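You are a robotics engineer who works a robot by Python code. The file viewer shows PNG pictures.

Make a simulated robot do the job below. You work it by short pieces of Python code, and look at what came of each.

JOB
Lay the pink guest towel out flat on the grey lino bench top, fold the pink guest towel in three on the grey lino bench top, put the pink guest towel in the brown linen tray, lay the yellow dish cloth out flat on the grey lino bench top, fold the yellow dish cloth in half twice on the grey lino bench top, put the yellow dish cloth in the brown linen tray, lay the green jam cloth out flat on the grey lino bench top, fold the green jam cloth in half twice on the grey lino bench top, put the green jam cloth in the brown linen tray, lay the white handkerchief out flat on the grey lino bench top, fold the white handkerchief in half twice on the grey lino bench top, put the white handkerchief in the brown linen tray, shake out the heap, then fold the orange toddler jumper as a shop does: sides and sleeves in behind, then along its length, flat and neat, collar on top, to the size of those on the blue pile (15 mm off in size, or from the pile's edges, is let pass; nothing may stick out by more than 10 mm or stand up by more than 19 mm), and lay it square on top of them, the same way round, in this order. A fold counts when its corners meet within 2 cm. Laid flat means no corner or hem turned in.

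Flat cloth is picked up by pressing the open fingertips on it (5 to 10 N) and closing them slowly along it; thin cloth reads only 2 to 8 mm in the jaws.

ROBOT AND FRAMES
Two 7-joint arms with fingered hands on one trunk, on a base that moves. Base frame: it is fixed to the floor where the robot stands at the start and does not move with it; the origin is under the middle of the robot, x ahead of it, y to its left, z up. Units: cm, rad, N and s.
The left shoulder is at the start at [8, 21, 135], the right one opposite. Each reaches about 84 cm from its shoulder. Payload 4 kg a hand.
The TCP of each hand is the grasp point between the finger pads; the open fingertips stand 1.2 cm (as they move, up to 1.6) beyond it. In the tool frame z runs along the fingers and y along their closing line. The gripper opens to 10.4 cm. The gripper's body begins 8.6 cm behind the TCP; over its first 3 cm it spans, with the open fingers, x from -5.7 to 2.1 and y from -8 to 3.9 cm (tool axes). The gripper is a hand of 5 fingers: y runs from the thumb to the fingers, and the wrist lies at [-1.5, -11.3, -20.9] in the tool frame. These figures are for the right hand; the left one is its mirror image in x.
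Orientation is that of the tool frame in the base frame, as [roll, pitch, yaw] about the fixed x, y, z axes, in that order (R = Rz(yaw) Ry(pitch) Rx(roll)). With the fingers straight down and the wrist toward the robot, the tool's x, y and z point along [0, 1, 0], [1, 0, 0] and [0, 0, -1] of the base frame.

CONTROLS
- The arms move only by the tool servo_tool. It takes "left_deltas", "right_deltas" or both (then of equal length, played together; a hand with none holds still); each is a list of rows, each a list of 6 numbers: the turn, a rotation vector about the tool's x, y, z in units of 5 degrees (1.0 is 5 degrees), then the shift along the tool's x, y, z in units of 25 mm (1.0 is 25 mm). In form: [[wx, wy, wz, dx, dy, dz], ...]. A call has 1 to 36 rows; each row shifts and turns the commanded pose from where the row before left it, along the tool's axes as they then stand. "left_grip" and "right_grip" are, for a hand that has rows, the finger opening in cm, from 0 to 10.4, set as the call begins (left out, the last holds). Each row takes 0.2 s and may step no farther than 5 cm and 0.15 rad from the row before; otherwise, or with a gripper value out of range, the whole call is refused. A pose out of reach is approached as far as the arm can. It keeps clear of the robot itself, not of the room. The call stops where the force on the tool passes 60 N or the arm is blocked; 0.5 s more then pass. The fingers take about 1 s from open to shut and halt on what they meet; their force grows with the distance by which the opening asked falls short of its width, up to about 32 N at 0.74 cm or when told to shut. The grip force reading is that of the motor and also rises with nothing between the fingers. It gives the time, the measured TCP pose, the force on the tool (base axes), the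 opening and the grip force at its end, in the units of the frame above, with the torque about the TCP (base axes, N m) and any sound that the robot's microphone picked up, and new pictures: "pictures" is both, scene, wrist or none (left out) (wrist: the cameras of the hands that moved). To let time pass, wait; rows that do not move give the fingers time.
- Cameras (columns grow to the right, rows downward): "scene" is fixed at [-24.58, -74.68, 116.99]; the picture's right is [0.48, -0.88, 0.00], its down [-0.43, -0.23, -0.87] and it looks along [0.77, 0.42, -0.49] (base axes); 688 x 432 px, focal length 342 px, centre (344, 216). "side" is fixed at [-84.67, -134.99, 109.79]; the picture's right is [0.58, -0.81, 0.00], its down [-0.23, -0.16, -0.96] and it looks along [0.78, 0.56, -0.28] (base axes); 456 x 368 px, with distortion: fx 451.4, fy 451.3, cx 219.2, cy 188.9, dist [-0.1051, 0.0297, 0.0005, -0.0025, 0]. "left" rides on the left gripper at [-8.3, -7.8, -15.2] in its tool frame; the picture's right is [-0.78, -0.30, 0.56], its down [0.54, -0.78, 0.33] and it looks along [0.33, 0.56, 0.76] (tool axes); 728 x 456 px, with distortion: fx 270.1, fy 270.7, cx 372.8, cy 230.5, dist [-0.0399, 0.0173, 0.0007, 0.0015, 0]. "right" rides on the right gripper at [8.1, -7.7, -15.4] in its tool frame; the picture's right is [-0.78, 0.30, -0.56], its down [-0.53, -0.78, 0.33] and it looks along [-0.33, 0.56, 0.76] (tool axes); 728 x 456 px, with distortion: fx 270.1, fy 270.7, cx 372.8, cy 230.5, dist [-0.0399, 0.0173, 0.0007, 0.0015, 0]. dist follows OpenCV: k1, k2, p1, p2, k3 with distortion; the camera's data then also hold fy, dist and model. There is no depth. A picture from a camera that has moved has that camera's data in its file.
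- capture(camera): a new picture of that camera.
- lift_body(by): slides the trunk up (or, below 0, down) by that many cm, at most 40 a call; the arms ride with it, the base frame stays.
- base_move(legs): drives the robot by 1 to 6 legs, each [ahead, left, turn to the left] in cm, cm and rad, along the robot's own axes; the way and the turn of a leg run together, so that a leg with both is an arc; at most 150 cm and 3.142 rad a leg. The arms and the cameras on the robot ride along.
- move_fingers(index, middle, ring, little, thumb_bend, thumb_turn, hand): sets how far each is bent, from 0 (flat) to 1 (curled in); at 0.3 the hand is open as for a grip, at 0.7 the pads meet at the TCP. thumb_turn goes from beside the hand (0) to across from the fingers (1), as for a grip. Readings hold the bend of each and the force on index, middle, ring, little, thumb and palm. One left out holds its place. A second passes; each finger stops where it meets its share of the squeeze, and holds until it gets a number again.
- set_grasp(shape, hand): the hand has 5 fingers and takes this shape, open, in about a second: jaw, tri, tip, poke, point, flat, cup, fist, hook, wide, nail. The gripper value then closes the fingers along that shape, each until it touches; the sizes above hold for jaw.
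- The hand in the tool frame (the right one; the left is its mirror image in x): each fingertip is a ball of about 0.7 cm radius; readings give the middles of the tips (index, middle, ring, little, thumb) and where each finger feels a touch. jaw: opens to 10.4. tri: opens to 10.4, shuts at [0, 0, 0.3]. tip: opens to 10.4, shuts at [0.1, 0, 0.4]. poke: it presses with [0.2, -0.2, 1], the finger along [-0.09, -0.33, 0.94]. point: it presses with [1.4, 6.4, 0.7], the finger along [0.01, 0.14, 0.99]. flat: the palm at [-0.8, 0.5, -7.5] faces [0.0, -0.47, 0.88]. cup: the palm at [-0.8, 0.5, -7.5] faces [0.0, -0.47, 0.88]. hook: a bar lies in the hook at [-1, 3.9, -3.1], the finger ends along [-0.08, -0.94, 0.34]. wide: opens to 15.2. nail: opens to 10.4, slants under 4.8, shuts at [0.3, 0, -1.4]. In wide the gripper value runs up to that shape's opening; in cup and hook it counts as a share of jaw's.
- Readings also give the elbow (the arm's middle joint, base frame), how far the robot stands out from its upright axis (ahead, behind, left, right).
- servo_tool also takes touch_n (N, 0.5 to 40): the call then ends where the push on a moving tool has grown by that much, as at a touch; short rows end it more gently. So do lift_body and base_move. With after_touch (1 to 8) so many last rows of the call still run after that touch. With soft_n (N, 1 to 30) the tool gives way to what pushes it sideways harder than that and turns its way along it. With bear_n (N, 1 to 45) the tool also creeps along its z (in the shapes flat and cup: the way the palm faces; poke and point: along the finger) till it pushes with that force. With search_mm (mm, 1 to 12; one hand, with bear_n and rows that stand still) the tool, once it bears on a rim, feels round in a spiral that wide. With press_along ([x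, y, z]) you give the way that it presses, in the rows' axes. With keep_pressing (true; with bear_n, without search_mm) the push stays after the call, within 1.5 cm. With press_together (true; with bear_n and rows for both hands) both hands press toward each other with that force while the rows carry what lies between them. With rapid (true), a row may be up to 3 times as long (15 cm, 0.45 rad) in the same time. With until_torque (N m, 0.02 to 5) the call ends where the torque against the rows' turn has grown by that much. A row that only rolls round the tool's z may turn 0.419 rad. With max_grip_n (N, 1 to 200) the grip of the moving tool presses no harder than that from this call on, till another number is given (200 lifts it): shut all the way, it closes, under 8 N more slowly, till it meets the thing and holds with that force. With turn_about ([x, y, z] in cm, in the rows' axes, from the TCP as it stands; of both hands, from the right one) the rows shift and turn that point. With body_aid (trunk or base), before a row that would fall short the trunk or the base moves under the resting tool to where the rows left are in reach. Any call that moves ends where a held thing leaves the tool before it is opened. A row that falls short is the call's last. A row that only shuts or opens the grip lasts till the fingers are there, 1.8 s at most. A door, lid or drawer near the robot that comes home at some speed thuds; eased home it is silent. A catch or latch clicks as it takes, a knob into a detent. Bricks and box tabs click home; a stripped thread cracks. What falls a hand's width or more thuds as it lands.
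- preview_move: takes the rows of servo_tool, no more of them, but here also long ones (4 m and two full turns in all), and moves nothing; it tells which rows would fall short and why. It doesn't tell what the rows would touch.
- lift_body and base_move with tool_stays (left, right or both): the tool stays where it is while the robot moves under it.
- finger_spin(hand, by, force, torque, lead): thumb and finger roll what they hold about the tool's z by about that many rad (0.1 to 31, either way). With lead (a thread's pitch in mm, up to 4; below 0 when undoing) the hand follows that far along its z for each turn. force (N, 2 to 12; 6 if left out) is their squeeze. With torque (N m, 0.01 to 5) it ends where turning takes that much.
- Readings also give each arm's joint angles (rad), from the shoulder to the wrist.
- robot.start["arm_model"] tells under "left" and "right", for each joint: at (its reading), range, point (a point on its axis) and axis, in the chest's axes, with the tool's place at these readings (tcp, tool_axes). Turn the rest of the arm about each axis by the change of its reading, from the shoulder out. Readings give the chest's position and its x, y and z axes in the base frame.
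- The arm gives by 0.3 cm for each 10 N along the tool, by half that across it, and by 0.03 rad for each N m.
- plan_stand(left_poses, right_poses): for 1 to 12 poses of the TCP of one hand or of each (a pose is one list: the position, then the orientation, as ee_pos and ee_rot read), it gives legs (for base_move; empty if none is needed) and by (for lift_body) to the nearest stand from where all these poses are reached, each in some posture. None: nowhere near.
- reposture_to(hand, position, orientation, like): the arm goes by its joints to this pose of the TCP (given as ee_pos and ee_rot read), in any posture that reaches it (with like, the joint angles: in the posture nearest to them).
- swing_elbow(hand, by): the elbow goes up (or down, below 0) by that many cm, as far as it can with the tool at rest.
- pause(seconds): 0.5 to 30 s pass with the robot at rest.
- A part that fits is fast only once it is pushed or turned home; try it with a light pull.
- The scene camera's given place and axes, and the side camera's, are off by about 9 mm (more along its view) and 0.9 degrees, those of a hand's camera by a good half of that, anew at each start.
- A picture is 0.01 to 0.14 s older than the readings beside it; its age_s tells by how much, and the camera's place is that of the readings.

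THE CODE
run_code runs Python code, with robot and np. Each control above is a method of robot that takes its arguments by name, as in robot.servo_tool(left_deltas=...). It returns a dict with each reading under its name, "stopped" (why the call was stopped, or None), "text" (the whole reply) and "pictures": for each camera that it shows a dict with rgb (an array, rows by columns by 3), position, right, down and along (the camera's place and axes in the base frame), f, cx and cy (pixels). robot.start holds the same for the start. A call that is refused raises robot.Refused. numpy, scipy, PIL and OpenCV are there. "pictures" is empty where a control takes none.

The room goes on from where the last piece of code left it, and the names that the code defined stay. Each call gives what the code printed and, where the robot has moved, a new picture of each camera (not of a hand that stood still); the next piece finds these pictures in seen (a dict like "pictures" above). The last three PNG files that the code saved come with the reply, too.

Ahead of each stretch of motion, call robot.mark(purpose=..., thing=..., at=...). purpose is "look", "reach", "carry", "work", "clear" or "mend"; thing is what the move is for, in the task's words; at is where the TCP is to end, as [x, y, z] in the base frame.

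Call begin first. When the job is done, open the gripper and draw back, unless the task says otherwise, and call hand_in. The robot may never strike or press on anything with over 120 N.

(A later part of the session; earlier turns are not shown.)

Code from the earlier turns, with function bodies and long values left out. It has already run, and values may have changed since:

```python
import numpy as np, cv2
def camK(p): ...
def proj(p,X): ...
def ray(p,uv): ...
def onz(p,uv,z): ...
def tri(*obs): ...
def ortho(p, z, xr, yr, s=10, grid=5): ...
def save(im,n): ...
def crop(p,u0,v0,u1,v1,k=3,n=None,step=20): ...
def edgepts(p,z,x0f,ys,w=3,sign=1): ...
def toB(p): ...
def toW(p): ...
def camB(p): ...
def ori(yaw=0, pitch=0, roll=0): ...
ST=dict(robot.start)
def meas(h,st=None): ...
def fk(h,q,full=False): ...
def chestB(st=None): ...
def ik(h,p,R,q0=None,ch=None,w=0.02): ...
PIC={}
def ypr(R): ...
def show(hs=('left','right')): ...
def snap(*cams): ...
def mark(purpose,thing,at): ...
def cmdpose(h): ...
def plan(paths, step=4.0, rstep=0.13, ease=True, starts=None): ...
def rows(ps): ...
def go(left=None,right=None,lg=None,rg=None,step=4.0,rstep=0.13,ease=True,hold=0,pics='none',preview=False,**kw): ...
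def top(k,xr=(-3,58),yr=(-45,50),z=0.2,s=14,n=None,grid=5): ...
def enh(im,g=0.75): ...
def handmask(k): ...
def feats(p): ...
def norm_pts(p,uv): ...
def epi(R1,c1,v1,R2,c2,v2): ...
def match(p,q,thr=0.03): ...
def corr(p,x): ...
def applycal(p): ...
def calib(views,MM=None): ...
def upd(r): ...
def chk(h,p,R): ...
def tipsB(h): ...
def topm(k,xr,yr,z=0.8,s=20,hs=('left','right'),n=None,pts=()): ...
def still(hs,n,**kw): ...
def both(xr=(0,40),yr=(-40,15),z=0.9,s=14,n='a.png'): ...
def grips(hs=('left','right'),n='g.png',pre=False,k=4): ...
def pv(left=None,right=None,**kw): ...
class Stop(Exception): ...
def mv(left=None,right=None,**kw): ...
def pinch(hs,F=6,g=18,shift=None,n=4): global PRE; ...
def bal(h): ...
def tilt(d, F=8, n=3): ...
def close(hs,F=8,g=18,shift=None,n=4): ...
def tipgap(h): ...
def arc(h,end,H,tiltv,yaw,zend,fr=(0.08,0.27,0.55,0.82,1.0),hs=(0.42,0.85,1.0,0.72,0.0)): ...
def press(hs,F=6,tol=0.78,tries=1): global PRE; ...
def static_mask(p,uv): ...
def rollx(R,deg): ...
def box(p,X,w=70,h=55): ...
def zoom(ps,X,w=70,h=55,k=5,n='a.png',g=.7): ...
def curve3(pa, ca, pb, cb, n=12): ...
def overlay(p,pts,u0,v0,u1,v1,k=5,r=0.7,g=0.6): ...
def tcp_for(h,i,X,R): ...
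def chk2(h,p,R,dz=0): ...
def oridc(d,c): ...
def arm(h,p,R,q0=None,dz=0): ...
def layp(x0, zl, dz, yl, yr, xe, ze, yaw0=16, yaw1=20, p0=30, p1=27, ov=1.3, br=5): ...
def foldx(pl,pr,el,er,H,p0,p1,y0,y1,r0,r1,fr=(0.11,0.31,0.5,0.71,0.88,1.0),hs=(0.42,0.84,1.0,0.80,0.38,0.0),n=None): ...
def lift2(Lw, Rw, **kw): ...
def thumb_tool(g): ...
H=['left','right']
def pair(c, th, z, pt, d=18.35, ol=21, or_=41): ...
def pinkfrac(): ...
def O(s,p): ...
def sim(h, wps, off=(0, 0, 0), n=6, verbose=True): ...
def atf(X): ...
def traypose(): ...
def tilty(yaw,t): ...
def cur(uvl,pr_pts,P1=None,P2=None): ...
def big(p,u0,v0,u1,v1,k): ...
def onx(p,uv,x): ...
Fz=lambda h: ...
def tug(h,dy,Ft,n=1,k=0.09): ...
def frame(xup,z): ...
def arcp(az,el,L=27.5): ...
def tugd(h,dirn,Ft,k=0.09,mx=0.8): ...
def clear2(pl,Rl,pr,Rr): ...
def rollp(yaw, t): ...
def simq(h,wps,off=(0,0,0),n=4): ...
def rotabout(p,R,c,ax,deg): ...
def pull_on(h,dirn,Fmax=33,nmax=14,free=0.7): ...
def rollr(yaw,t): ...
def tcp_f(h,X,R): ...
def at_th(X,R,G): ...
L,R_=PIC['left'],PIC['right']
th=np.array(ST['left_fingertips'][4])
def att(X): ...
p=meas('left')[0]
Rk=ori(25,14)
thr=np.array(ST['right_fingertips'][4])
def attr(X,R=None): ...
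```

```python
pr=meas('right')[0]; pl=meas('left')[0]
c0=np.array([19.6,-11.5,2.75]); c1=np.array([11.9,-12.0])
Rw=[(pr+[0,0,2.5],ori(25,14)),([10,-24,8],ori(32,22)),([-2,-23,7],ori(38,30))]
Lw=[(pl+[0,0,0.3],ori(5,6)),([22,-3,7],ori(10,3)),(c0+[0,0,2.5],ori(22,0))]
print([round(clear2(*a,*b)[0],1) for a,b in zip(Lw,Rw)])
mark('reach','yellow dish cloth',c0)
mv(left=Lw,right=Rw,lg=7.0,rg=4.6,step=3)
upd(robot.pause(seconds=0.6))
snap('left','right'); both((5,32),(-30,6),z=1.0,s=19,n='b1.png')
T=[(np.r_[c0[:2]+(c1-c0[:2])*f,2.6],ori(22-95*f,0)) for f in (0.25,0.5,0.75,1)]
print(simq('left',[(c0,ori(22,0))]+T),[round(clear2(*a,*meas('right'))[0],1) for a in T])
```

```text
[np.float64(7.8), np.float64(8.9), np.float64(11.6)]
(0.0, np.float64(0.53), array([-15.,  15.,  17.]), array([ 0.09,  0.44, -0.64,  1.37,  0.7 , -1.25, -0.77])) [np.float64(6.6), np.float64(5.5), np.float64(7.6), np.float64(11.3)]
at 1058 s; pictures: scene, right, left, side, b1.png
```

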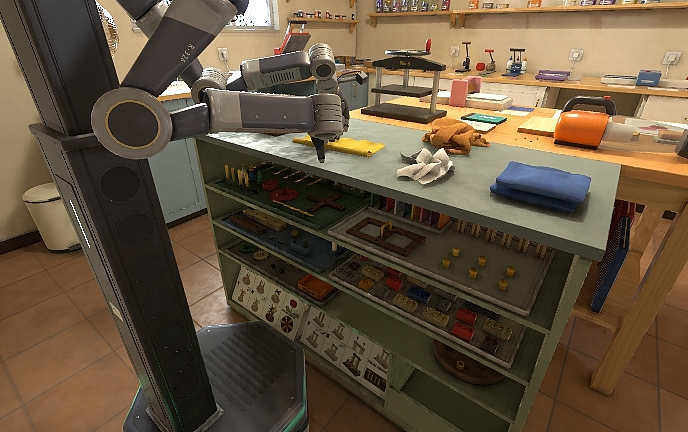

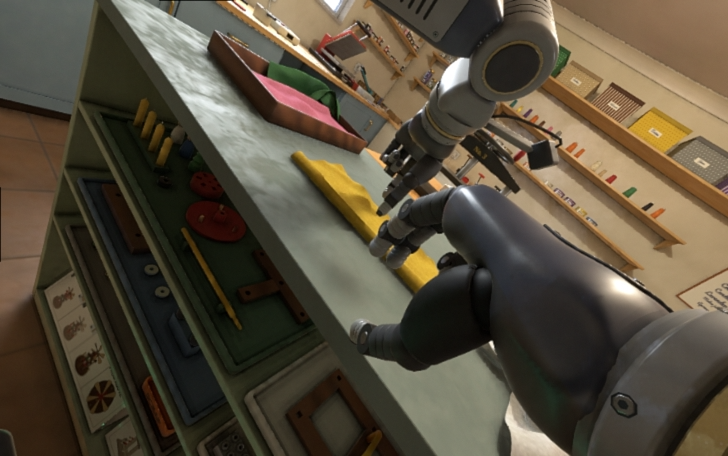

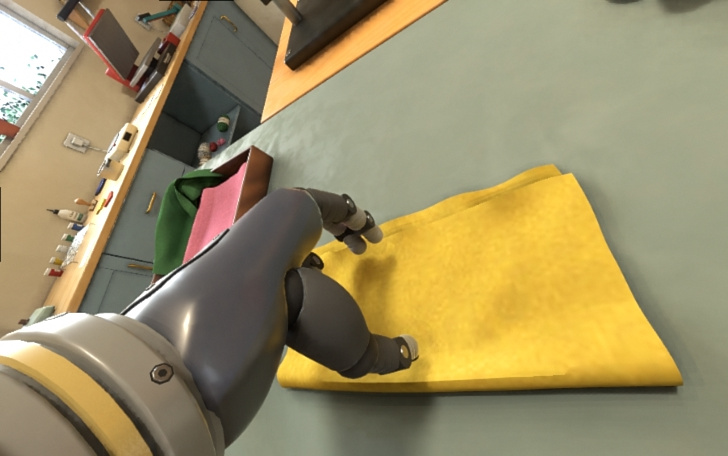

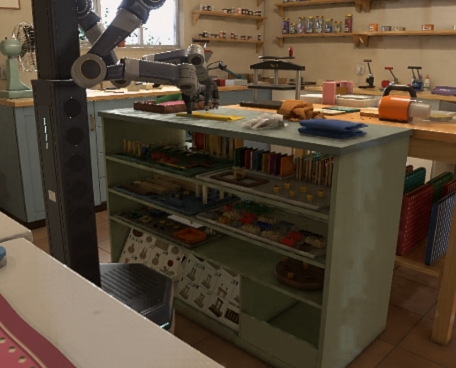

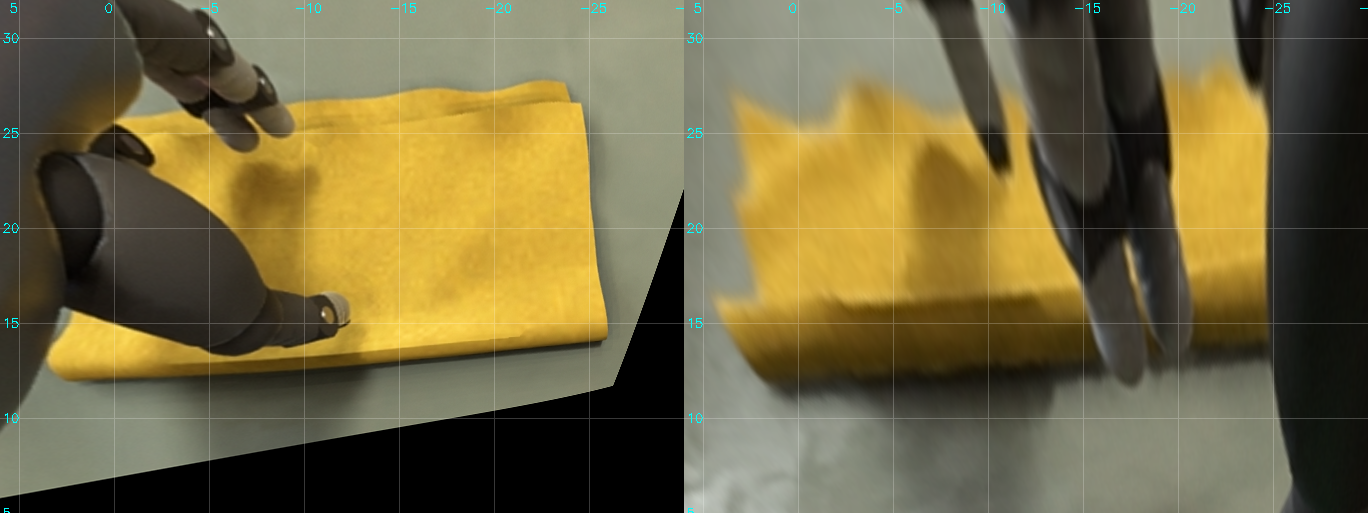

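```python
c0=np.array([20.1,-11.45,2.75]); c1=np.array([11.55,-12.4])
mv(left=[(c0,ori(22,0))],step=2); press(['left'],4,tol=0.7)
z=cmdpose('left')[0][2]; z=meas('left')[0][2]
mark('work','yellow dish cloth',np.r_[c1,z])
c=meas('left')[0]; Rm=meas('left')[1]; pt=ypr(Rm)[1]
T=[(np.r_[c[:2]+(c1-c[:2])*g,cmdpose('left')[0][2]],ori(22-96*f,pt)) for f,g in ((0.25,0.15),(0.5,0.4),(0.75,0.7),(1,1))]
mv(left=T,step=2,rstep=0.1,bear_n=4); show()
snap('left','right','scene'); both((-5,32),(-26,2),z=1.0,s=19,n='b1.png')
```

```text
bal {'left': (3.5, 0.99, 0.11)}
bal {'left': (5.0, -0.22, -0.86)}
left pressed [ 19.91 -11.43   2.28] [22.1, 1.1, 0.0]
left p [ 11.61 -12.3    2.38] ypr [-73.9   1.1   0.3] F [1.6 0.2 3.7] gap 3.78 gf 0.9 ff [0.1, 0.0, 0.0, 0.0, 0.0, 0.1] elb [-15.  15.  17.]
right p [ -2.04 -23.02   7.06] ypr [37.8 29.9  0.4] F [ 0.2 -0.4 -0.8] gap 4.41 gf 0.1 ff [0.0, 0.0, 0.0, 0.0, 0.0, 0.1] elb [-45. -26.  22.]
at 1065 s; pictures: scene, left, side, b1.png
```

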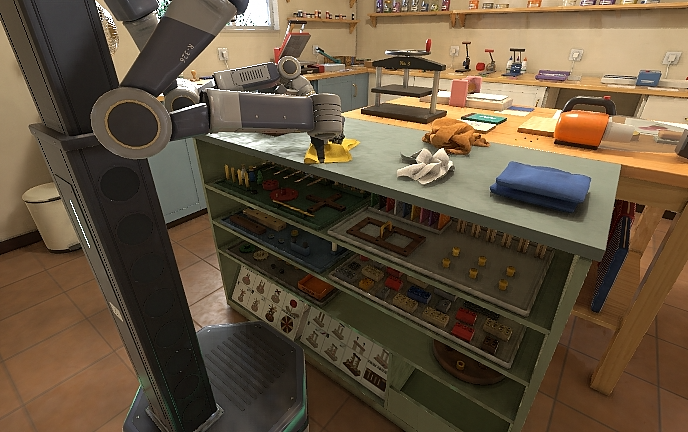

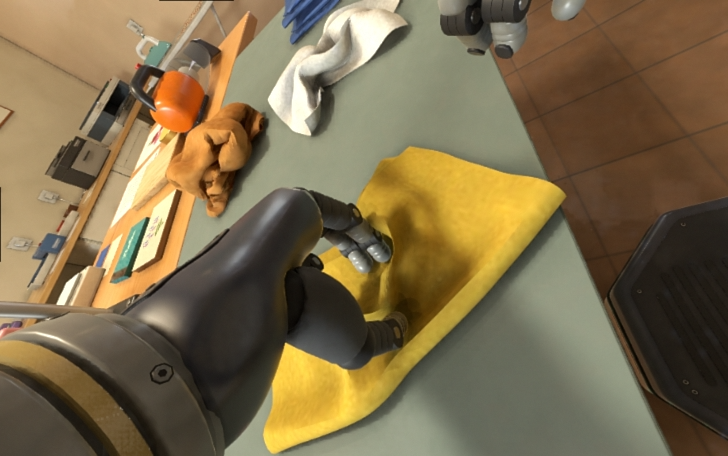

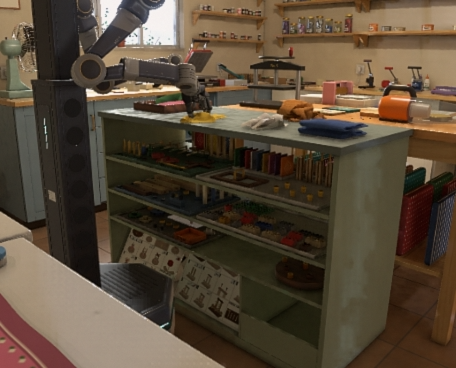

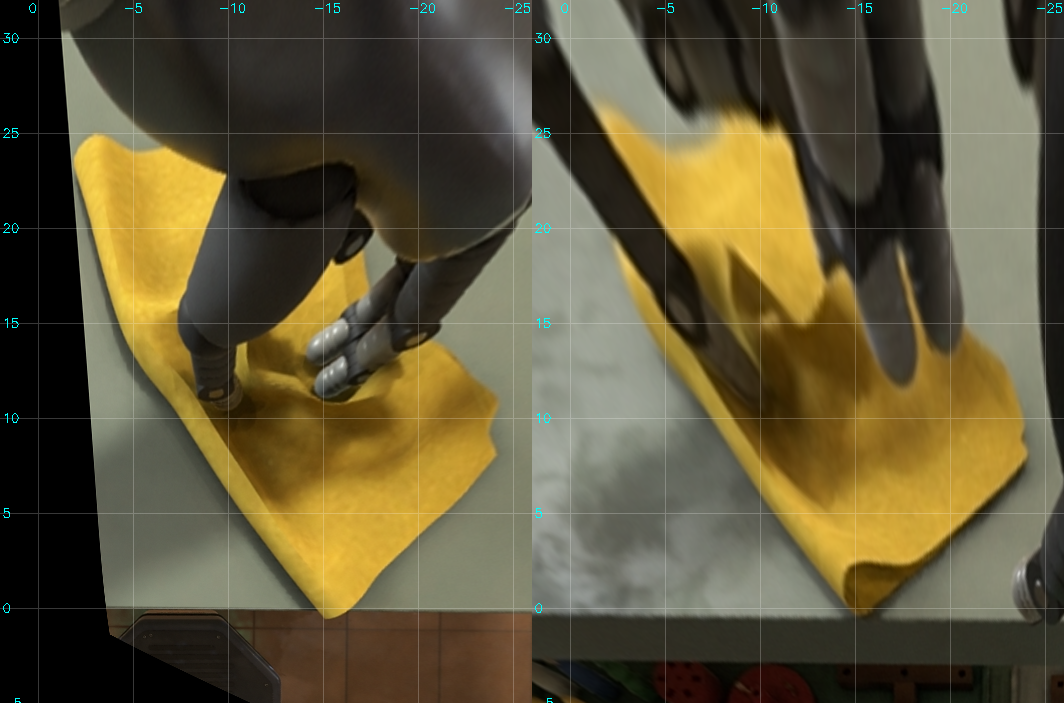

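```python
print(ST['left_fingertips'], ST.get('left_finger bends'), [k for k in ST if k.startswith('left')])
p,Rm=meas('left')
mark('mend','yellow dish cloth',[20,-7.5,2.6])
r=upd(robot.servo_tool(left_deltas=[[0,0,0,0,0,-0.03]]*3,left_grip=6.5)); show(['left'])
mv(left=[(p+[0,0,2.5],Rm),(p+[2,2,5.5],ori(-62,0))],step=2,hold=2)
snap('left','right','scene'); both((-5,32),(-28,4),z=1.0,s=19,n='b1.png')
```

```text
[[-0.86, 2.39, 0.43], [0.98, 2.51, 0.34], [2.51, -0.63, -5.72], [3.63, -0.74, -6.31], [0.06, -2.66, 0.2]] None ['left_ee_pos', 'left_ee_rot', 'left_wrist_force', 'left_moment', 'left_finger_gap', 'left_grasp_force', 'left_shape', 'left_bend', 'left_finger forces', 'left_fingertips', 'left_joint angles', 'left_elbow', "left joints allow a turn about the tool's z of", 'left_mean force', 'left hand out of reach, approached as far as the arm can', 'left_still pressing with', 'left_touch']
left p [ 11.43 -12.38   2.38] ypr [-74.1   0.9   0.1] F [-0.1 -0.2  0.7] gap 4.64 gf 3.6 ff [0.0, 0.0, 0.1, 0.0, 0.1, 0.0] elb [-15.  15.  17.]
stopped: stopped in row 3 (left hand): the held thing left the tool; the commanded pose is now the measured one
at 1068 s; pictures: scene, left, side, b1.png
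```

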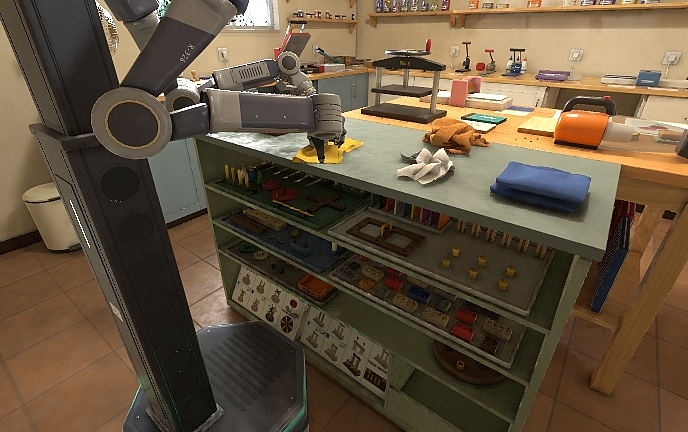

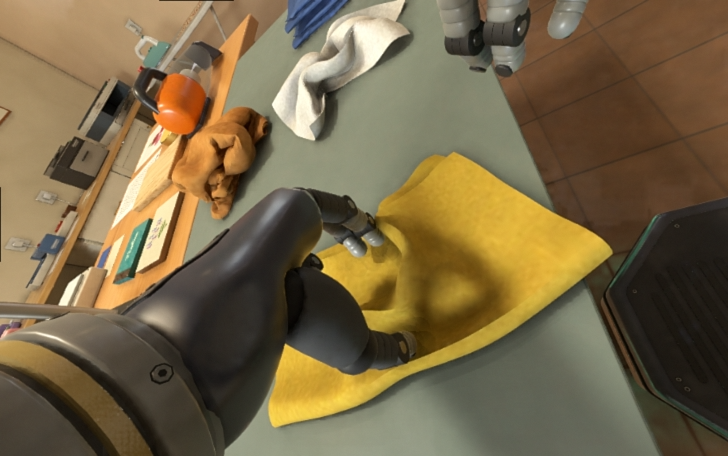

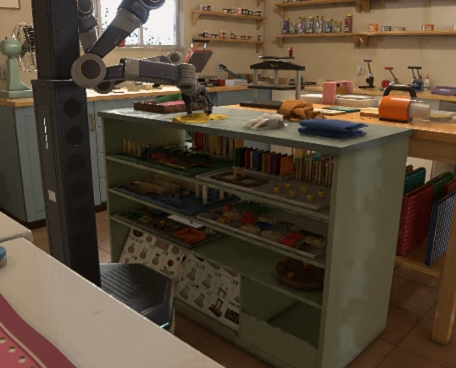

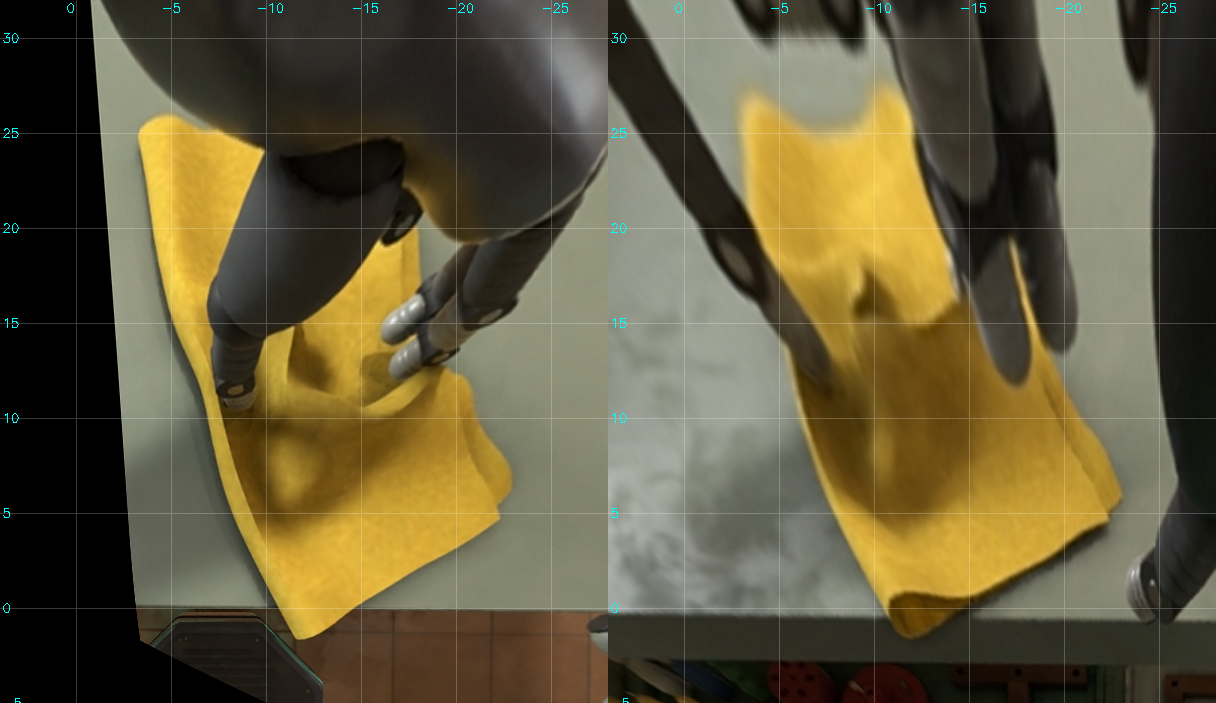

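```python
p,Rm=meas('left')
lift2([(p+[0.5,0.3,2.5],Rm),([17,-11,7],ori(-66,0)),([21.5,-11.5,6.5],ori(-62,0))],None,step=2.5)
snap('left','right','scene'); both((-5,32),(-28,4),z=1.0,s=19,n='b1.png')
```

```text
at 1070 s; pictures: scene, left, side, b1.png
```

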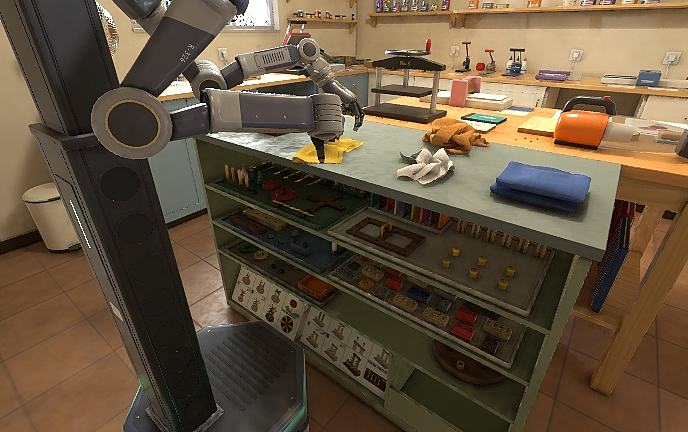

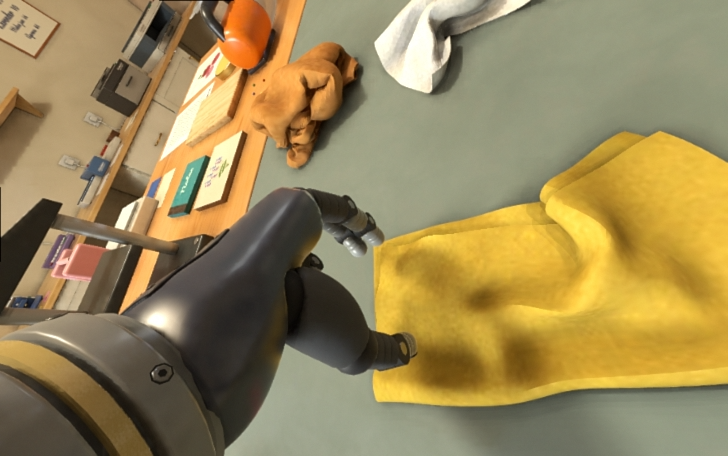

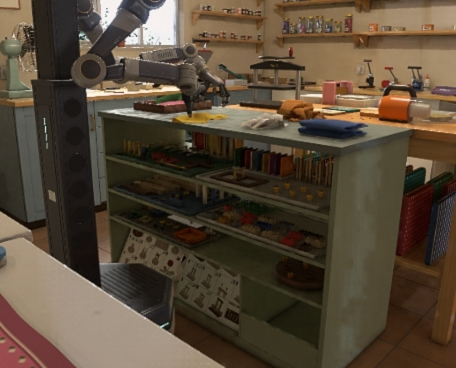

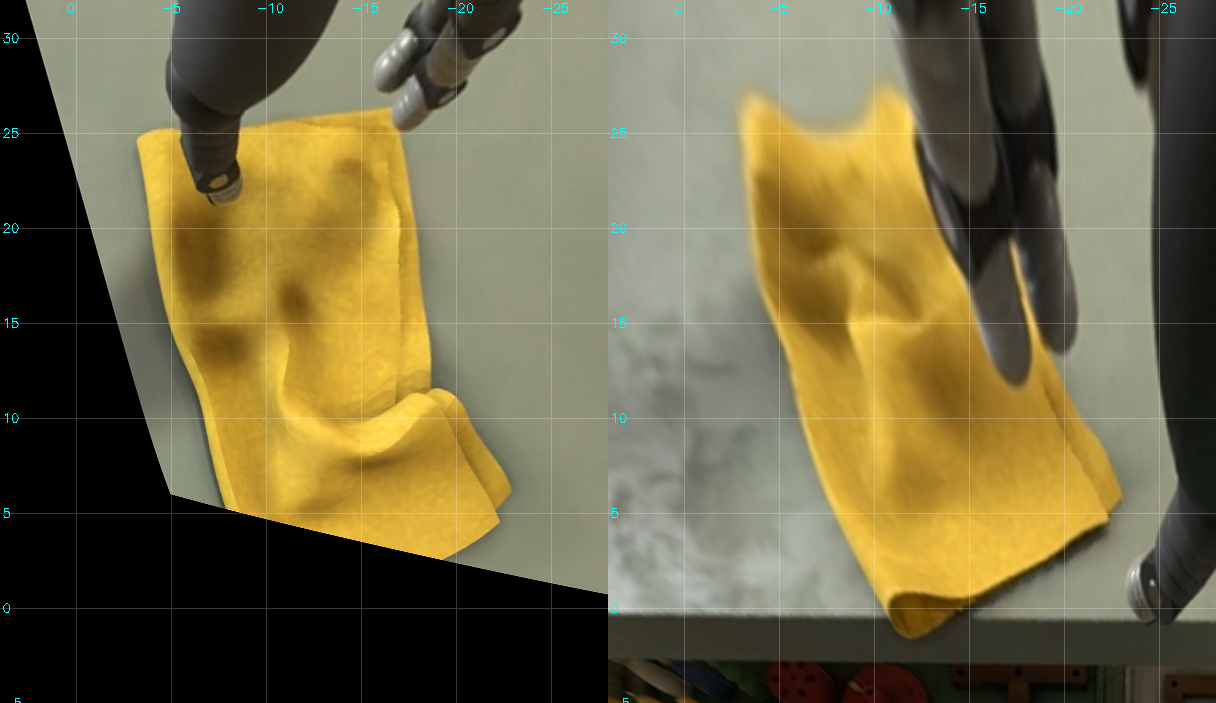

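```python
Cl=np.array([22.3,-13.0,2.75]); Cr=np.array([7.0,-18.0,2.75])
print(clear2(Cl,ori(-55,0),Cr,ori(55,0)),clear2([21.6,-14.6,2.5],ori(-62,0),[2.0,-14.9,2.5],ori(25,0)))
mv(left=[(Cl+[0,0,3.2],ori(-57,0)),(Cl+[0,0,2.5],ori(-55,0)),(Cl,ori(-55,0))],right=[([2,-21,7],ori(46,15)),(Cr+[-0.5,0,2.5],ori(55,2)),(Cr,ori(55,0))],lg=0,rg=0,step=1.6,max_grip_n=12)
still(H,3,bear_n=3.5); show()
pl,Rl=cmdpose('left'); pr,Rr=cmdpose('right')
mv(left=[(pl+[0,0,0],ori(-55,0)),([21.9,-14.4,pl[2]],ori(-61,0))],right=[([3.6,-16.4,pr[2]],ori(35,0)),([2.1,-15.0,pr[2]],ori(26,0))],step=1.0,rstep=0.07,bear_n=3.5); show()
snap('left','right','scene'); both((-5,32),(-28,4),z=1.0,s=19,n='b1.png')
```

```text
(np.float64(2.518372656340386), 9, 5) (np.float64(3.52587324654826), 9, 5)
left p [ 22.28 -12.79   2.28] ypr [-54.7  -0.3  -0.2] F [0.2 1.  1. ] gap 0.0 gf 11.8 ff [0.0, 0.1, 0.0, 0.0, 0.0, 0.0] elb [-9. 12. 20.]
right p [  7.1  -17.94   2.35] ypr [55.   0.2  0.1] F [0.5 0.3 1.4] gap 0.0 gf 11.9 ff [0.0, 0.0, 0.0, 0.0, 0.0, 0.1] elb [-27. -29.  15.]
left p [ 21.93 -14.31   2.33] ypr [-60.8   0.1   0. ] F [-0.5  1.2  3.5] gap 0.0 gf 11.9 ff [0.1, 0.0, 0.1, 0.0, 0.1, 0.0] elb [-8. 12. 20.]
right p [  2.17 -14.89   2.36] ypr [26.2 -0.  -0.4] F [ 0.  -0.9  2.8] gap 0.0 gf 11.6 ff [0.0, 0.1, 0.0, 0.0, 0.0, 0.0] elb [-35. -31.  16.]
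at 1076 s; pictures: scene, right, left, side, b1.png
```

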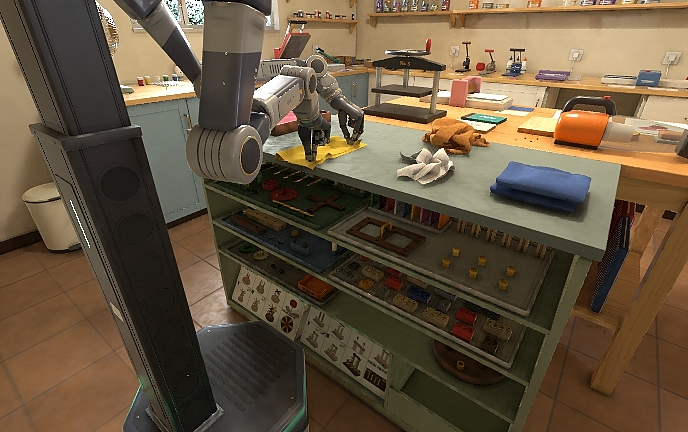

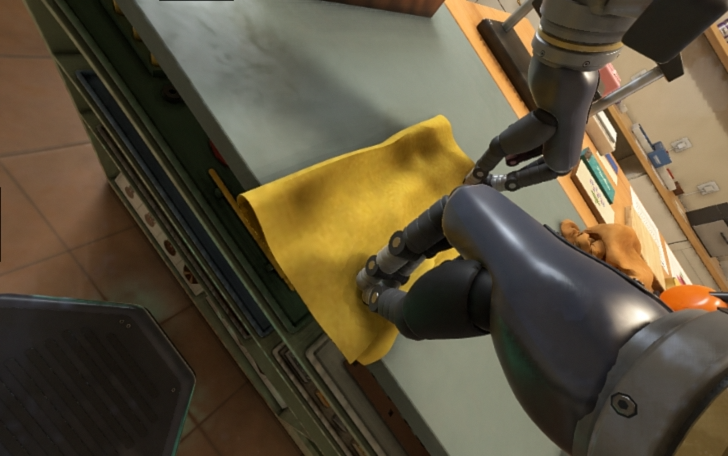

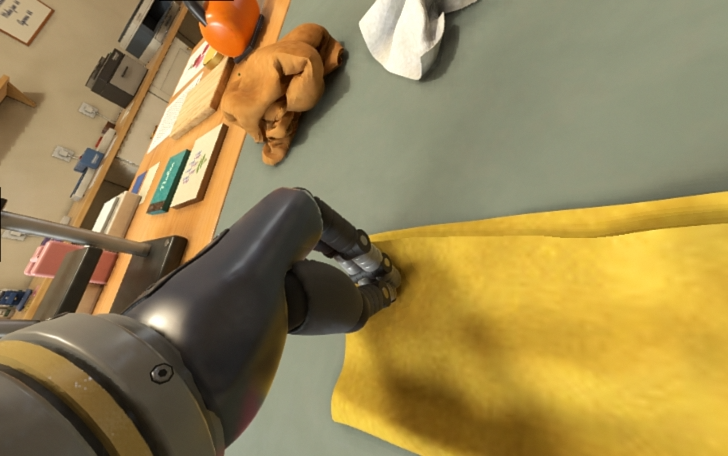

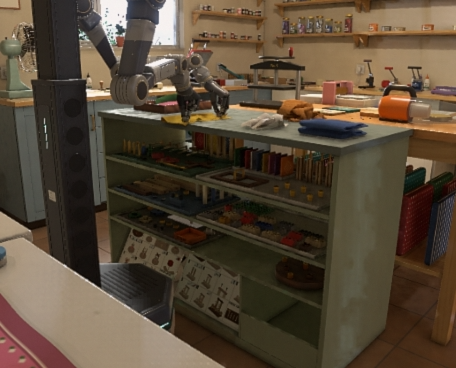

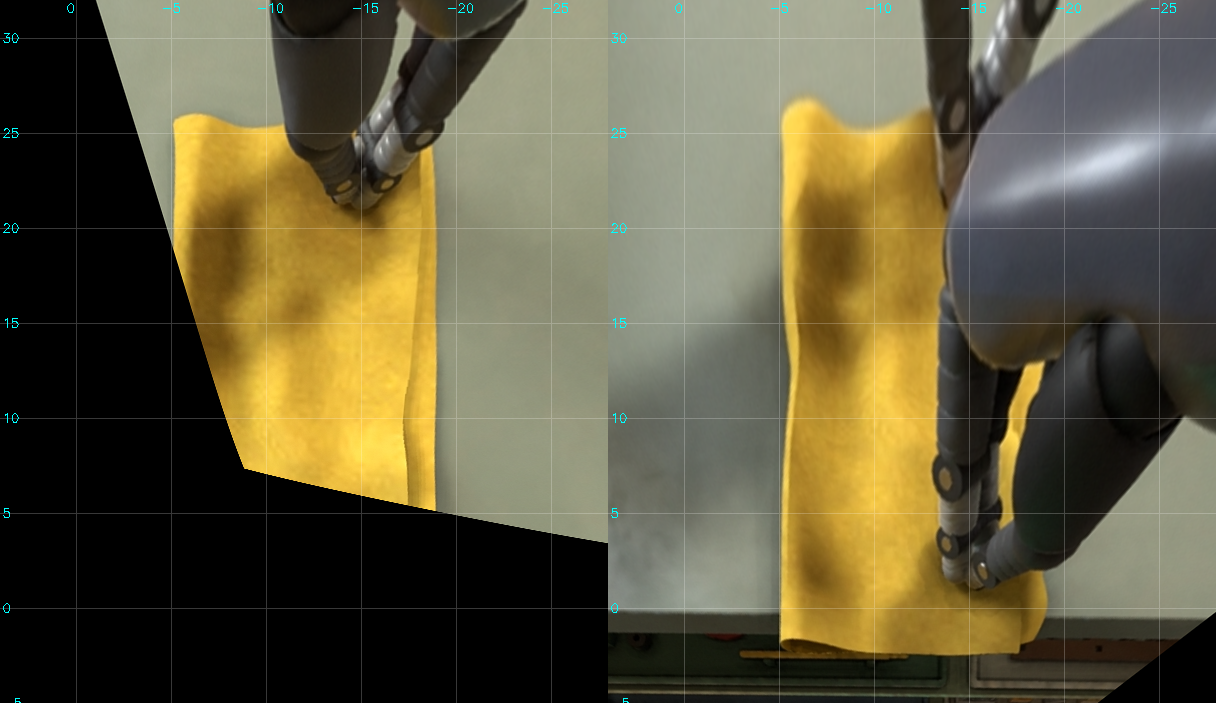

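```python
G=4.0; Ol,Or=ori(-34,38),ori(34,38)
pl=meas('left')[0]; pr=meas('right')[0]
tl=np.array([-1.35,-6.6,-1.1]); tr=np.array([-1.35,-16.7,-1.1])
Lw=[(pl+[0,0.3,2.5],ori(-60,0)),([12,-6,8],ori(-52,12)),(at_th([-4.9,-4.2,3.5],ori(-38,30),G),ori(-38,30)),(at_th([-5.0,-4.8,-1.0],Ol,G),Ol)]
Rw=[(pr+[0,-0.2,2.3],ori(27,2)),([-0.5,-17,5.2],ori(31,16)),(at_th([-5.0,-18.8,2.2],ori(34,30),G),ori(34,30)),(at_th([-5.0,-18.6,-1.0],Or,G),Or)]
L2=[(at_th(tl,Ol,G),Ol)]; R2=[(at_th(tr,Or,G),Or)]
print(simq('left',Lw+L2),simq('right',Rw+R2),[round(clear2(*a,*b)[0],1) for a,b in zip(Lw+L2,Rw+R2)], L2[0][0],R2[0][0])
mark('reach','yellow dish cloth',L2[0][0])
lift2(Lw[:1],Rw[:1],step=2)
mv(left=Lw[1:],right=Rw[1:],lg=G,rg=G,step=3)
snap('left','right','scene'); print(tipsB('left').round(1)[[0,1,4]],tipsB('right').round(1)[[0,1,4]])
save(np.hstack([enh(crop(PIC['left'],330,150,590,370,3),0.7),enh(crop(PIC['right'],170,150,430,370,3),0.7)]),'a1.png')
```

```text
(0.0, np.float64(0.4), array([-45.,  10.,  21.]), array([ 0.21, -0.62, -0.33,  1.72,  1.68, -0.45, -2.04])) (0.0, np.float64(0.29), array([-36., -48.,  24.]), array([-1.1 , -0.73,  0.3 ,  1.75,  0.79,  0.3 , -0.5 ])) [np.float64(4.0), np.float64(10.3), np.float64(6.5), np.float64(6.9), np.float64(3.2)] [ 0.26790666 -7.69129182  0.86887282] [  0.26790666 -15.60870818   0.86887282]
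[[-2.  -8.1  2.5]
 [-1.  -6.6  2.4]
 [-5.1 -4.9 -0.8]] [[ -1.8 -15.4   2.4]
 [ -0.8 -16.8   2.4]
 [ -5.  -18.6  -0.9]]
at 1081 s; pictures: scene, right, left, side, a1.png
```

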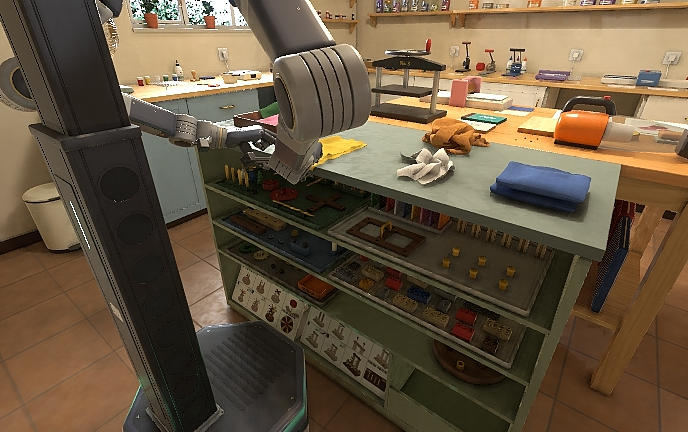

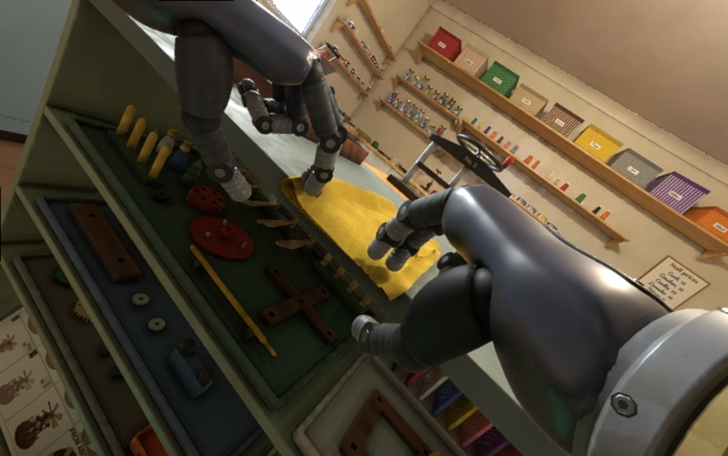

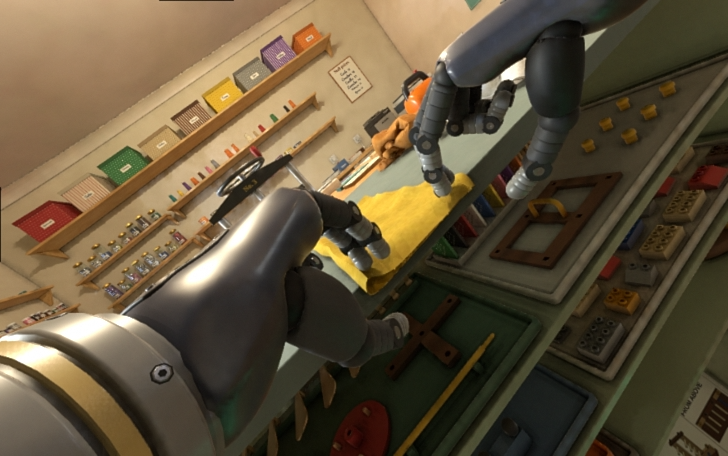

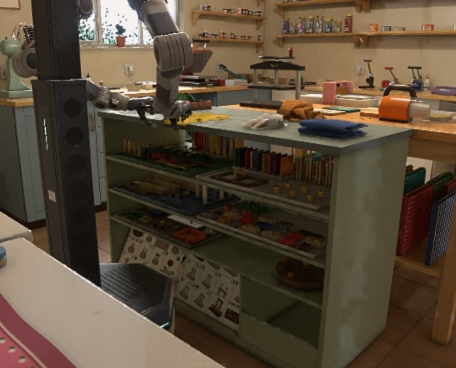

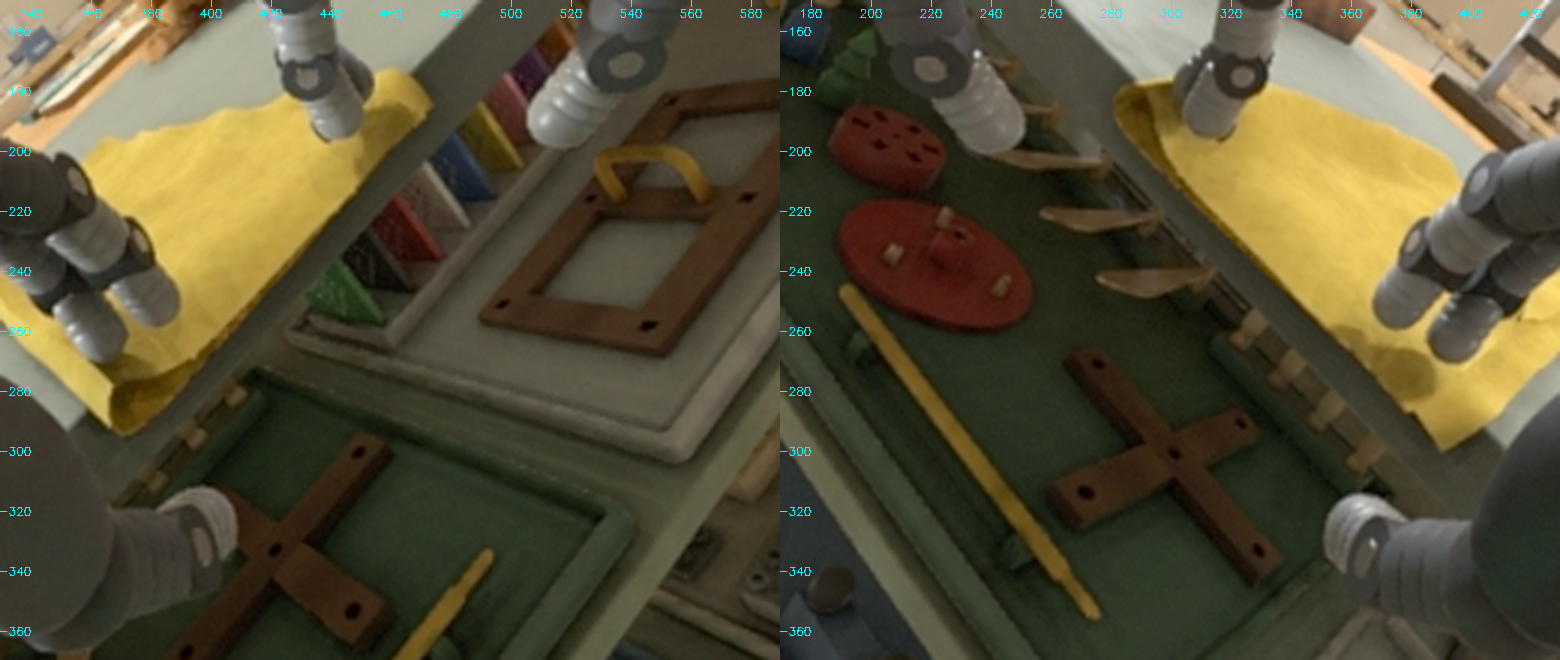

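```python
L,R_=PIC['left'],PIC['right']
print(tri((L,(474,184)),(R_,(391,299))),tri((L,(468,192)),(R_,(378,286))),tri((L,(370,294)),(R_,(281,188))),tri((L,(366,280)),(R_,(292,180))))
show()
```

```text
(array([ -0.90567907, -18.52159011,  -0.13291663]), [0.02, 0.02]) (array([ -1.4295779 , -17.16521643,   0.05202611]), [0.01, 0.01]) (array([-1.10759454, -5.05752675,  0.02370648]), [0.11, 0.11]) (array([-1.21145119, -5.57567814,  1.21893279]), [0.01, 0.01])
left p [-3.45 -6.02  1.1 ] ypr [-34.4  38.    0.4] F [ 0.5 -0.5  1.6] gap 3.89 gf 0.1 ff [0.1, 0.0, 0.0, 0.0, 0.0, 0.0] elb [-47.   9.  24.]
right p [ -3.33 -17.47   1.07] ypr [34.4 37.8 -0.1] F [ 0.1 -0.6  0.2] gap 4.06 gf 0.0 ff [0.0, 0.0, 0.1, 0.1, 0.0, 0.0] elb [-35. -52.  27.]
at 1081 s; pictures: none, as the robot has not moved
```

```python
def T2(x,z,yl=-6.5,yr=-16.6,G=4.0): return (at_th([x,yl,z],Ol,G),Ol),(at_th([x,yr,z],Or,G),Or)
S=[T2(-3.0,-1.3,-5.7,-17.5),T2(-1.0,-1.25),T2(-0.95,0.0),T2(-0.9,0.9)]
mv(left=[s[0] for s in S],right=[s[1] for s in S],step=1.0,hold=1); show()
snap('left','right'); print(tipsB('left').round(1)[[0,1,4]],tipsB('right').round(1)[[0,1,4]])
save(np.hstack([enh(crop(PIC['left'],330,150,590,370,3),0.7),enh(crop(PIC['right'],170,150,430,370,3),0.7)]),'a1.png')
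```

```text
left p [ 0.83 -7.49  2.82] ypr [-33.8  37.7   0. ] F [-0.6 -0.3 -0.5] gap 4.14 gf 0.1 ff [0.0, 0.0, 0.1, 0.0, 0.2, 0.0] elb [-45.  12.  21.]
right p [  0.78 -15.58   2.82] ypr [33.8 37.8  0.1] F [-0.9 -0.7  0.4] gap 4.1 gf 0.2 ff [0.0, 0.1, 0.0, 0.0, 0.6, 0.0] elb [-36. -49.  24.]
[[ 2.3 -9.6  4.2]
 [ 3.3 -8.   4.1]
 [-0.9 -6.3  0.9]] [[  2.3 -13.5   4.2]
 [  3.3 -14.9   4.1]
 [ -1.  -16.7   0.7]]
at 1083 s; pictures: scene, right, left, side, a1.png
```

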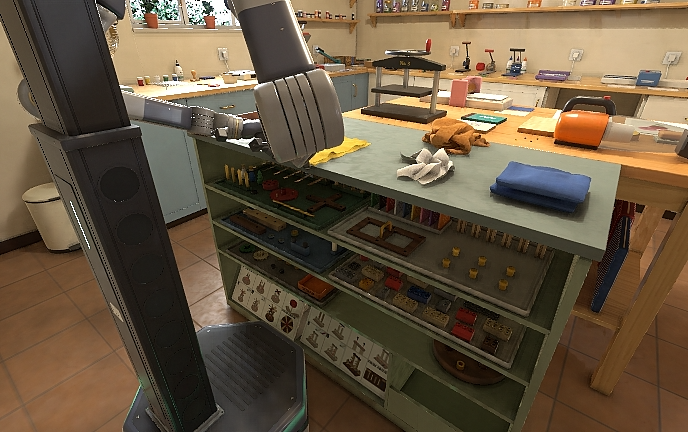

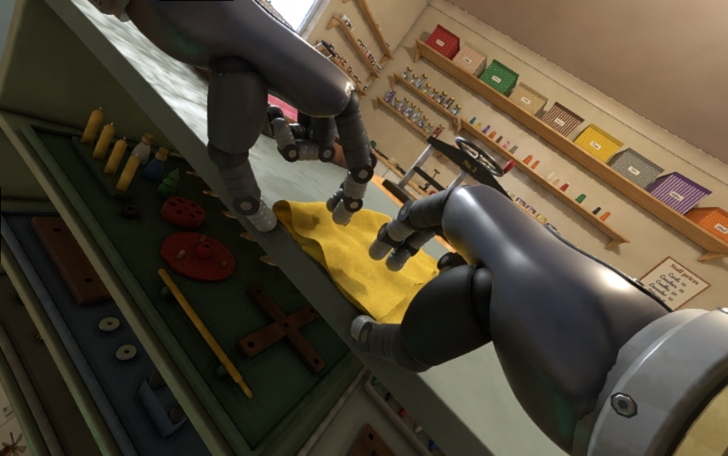

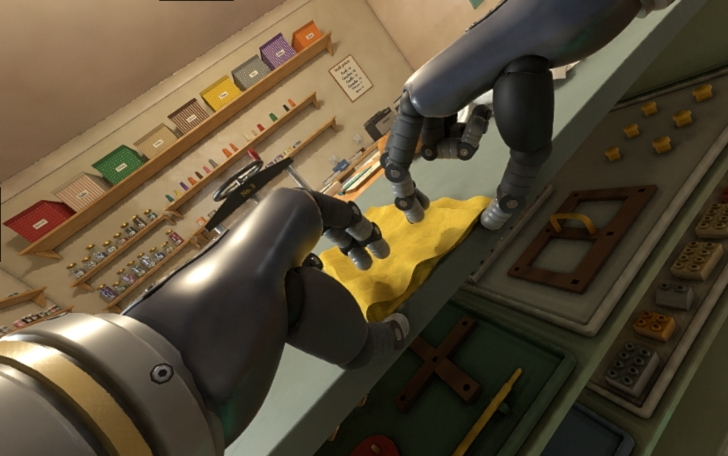

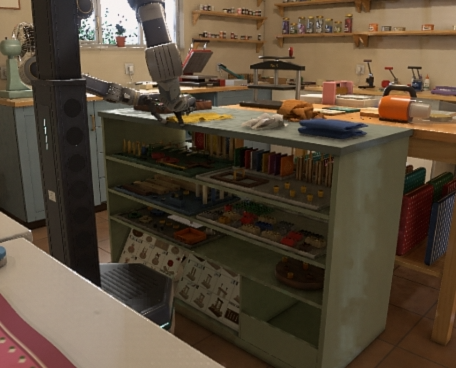

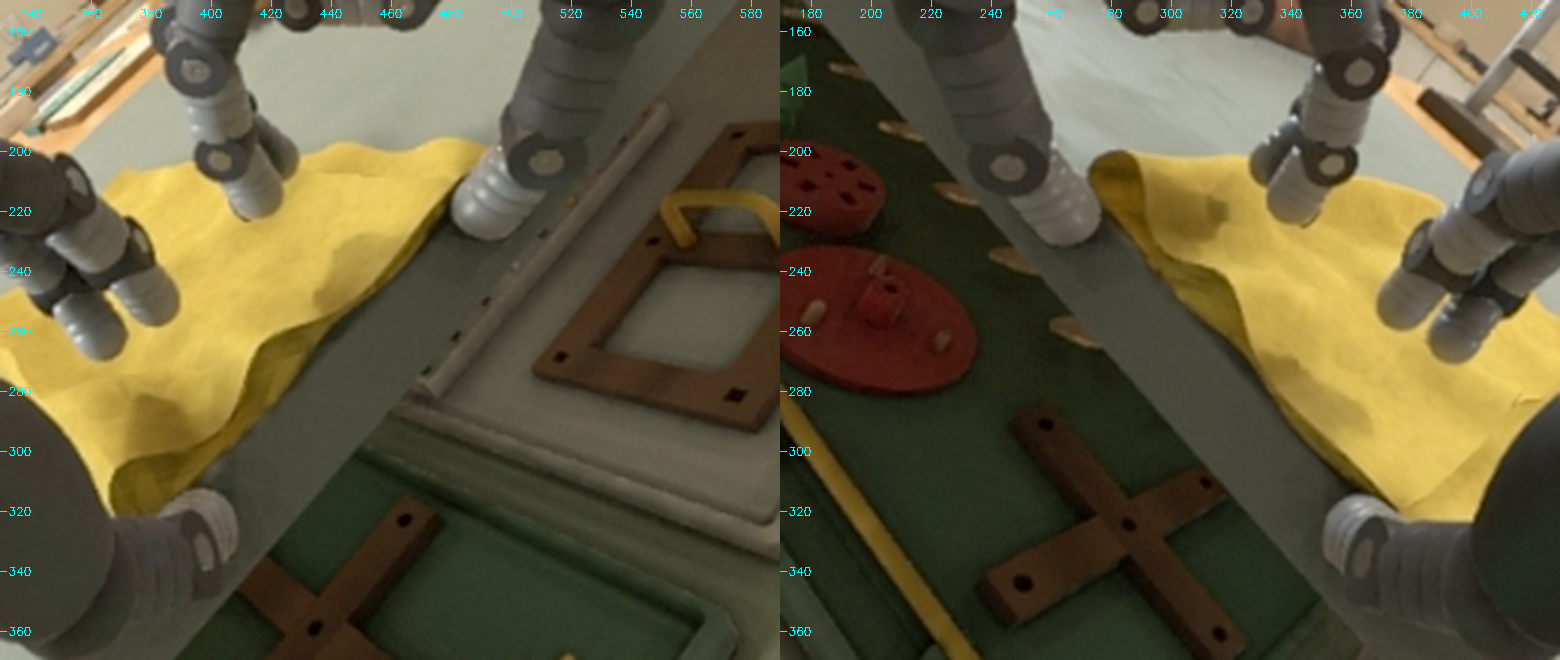

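```python
mark('mend','yellow dish cloth',[-2,-7.5,0.8])
S=[T2(-1.1,-0.2),T2(-1.1,-1.2)]
mv(left=[s[0] for s in S],right=[s[1] for s in S],step=1.2,hold=1); show(); print(tipsB('left').round(1)[[0,1,4]],tipsB('right').round(1)[[0,1,4]])
S=[T2(-3.9,-1.25)]
mv(left=[s[0] for s in S],right=[s[1] for s in S],step=1.0,hold=1); show()
G=5.1
S=[T2(-4.1,-1.2,G=G)]
go(left=[s[0] for s in S],right=[s[1] for s in S],lg=G,rg=G,step=0.5,hold=2)
snap('left','right'); print(tipsB('left').round(1)[[0,1,4]],tipsB('right').round(1)[[0,1,4]])
save(np.hstack([enh(crop(PIC['left'],330,150,590,370,3),0.7),enh(crop(PIC['right'],170,150,430,370,3),0.7)]),'a1.png')
```

```text
left p [ 0.61 -7.55  0.68] ypr [-33.7  38.2  -0.2] F [-0.5  0.8  0.6] gap 3.91 gf 0.1 ff [0.0, 0.0, 0.0, 0.0, 0.0, 0.0] elb [-45.  11.  21.]
right p [  0.48 -15.5    0.54] ypr [34.2 38.4 -0. ] F [-0.4 -0.4 -0.9] gap 4.13 gf 0.0 ff [0.1, 0.0, 0.0, 0.0, 0.1, 0.0] elb [-34. -49.  24.]
[[ 2.1 -9.6  2.1]
 [ 3.  -8.1  2. ]
 [-1.1 -6.5 -1.3]] [[  2.  -13.5   1.9]
 [  3.  -14.9   1.9]
 [ -1.2 -16.6  -1.5]]
left p [-2.4  -7.71  0.75] ypr [-33.6  38.2  -0.2] F [ 0.3  0.7 -0.8] gap 3.91 gf 0.0 ff [0.1, 0.0, 0.0, 0.0, 0.0, 0.0] elb [-46.   9.  23.]
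right p [ -2.08 -15.5    1.03] ypr [33.7 37.9  0.1] F [-0.3 -0.5  0. ] gap 4.13 gf 0.2 ff [0.0, 0.1, 0.0, 0.0, 0.0, 0.0] elb [-35. -50.  25.]
[[ -0.3 -10.3   2.8]
 [  0.8  -8.8   2.9]
 [ -4.1  -6.5  -1. ]] [[ -0.4 -12.9   2.6]
 [  0.6 -14.3   2.5]
 [ -4.4 -16.6  -1.4]]
at 1087 s; pictures: scene, right, left, side, a1.png
```

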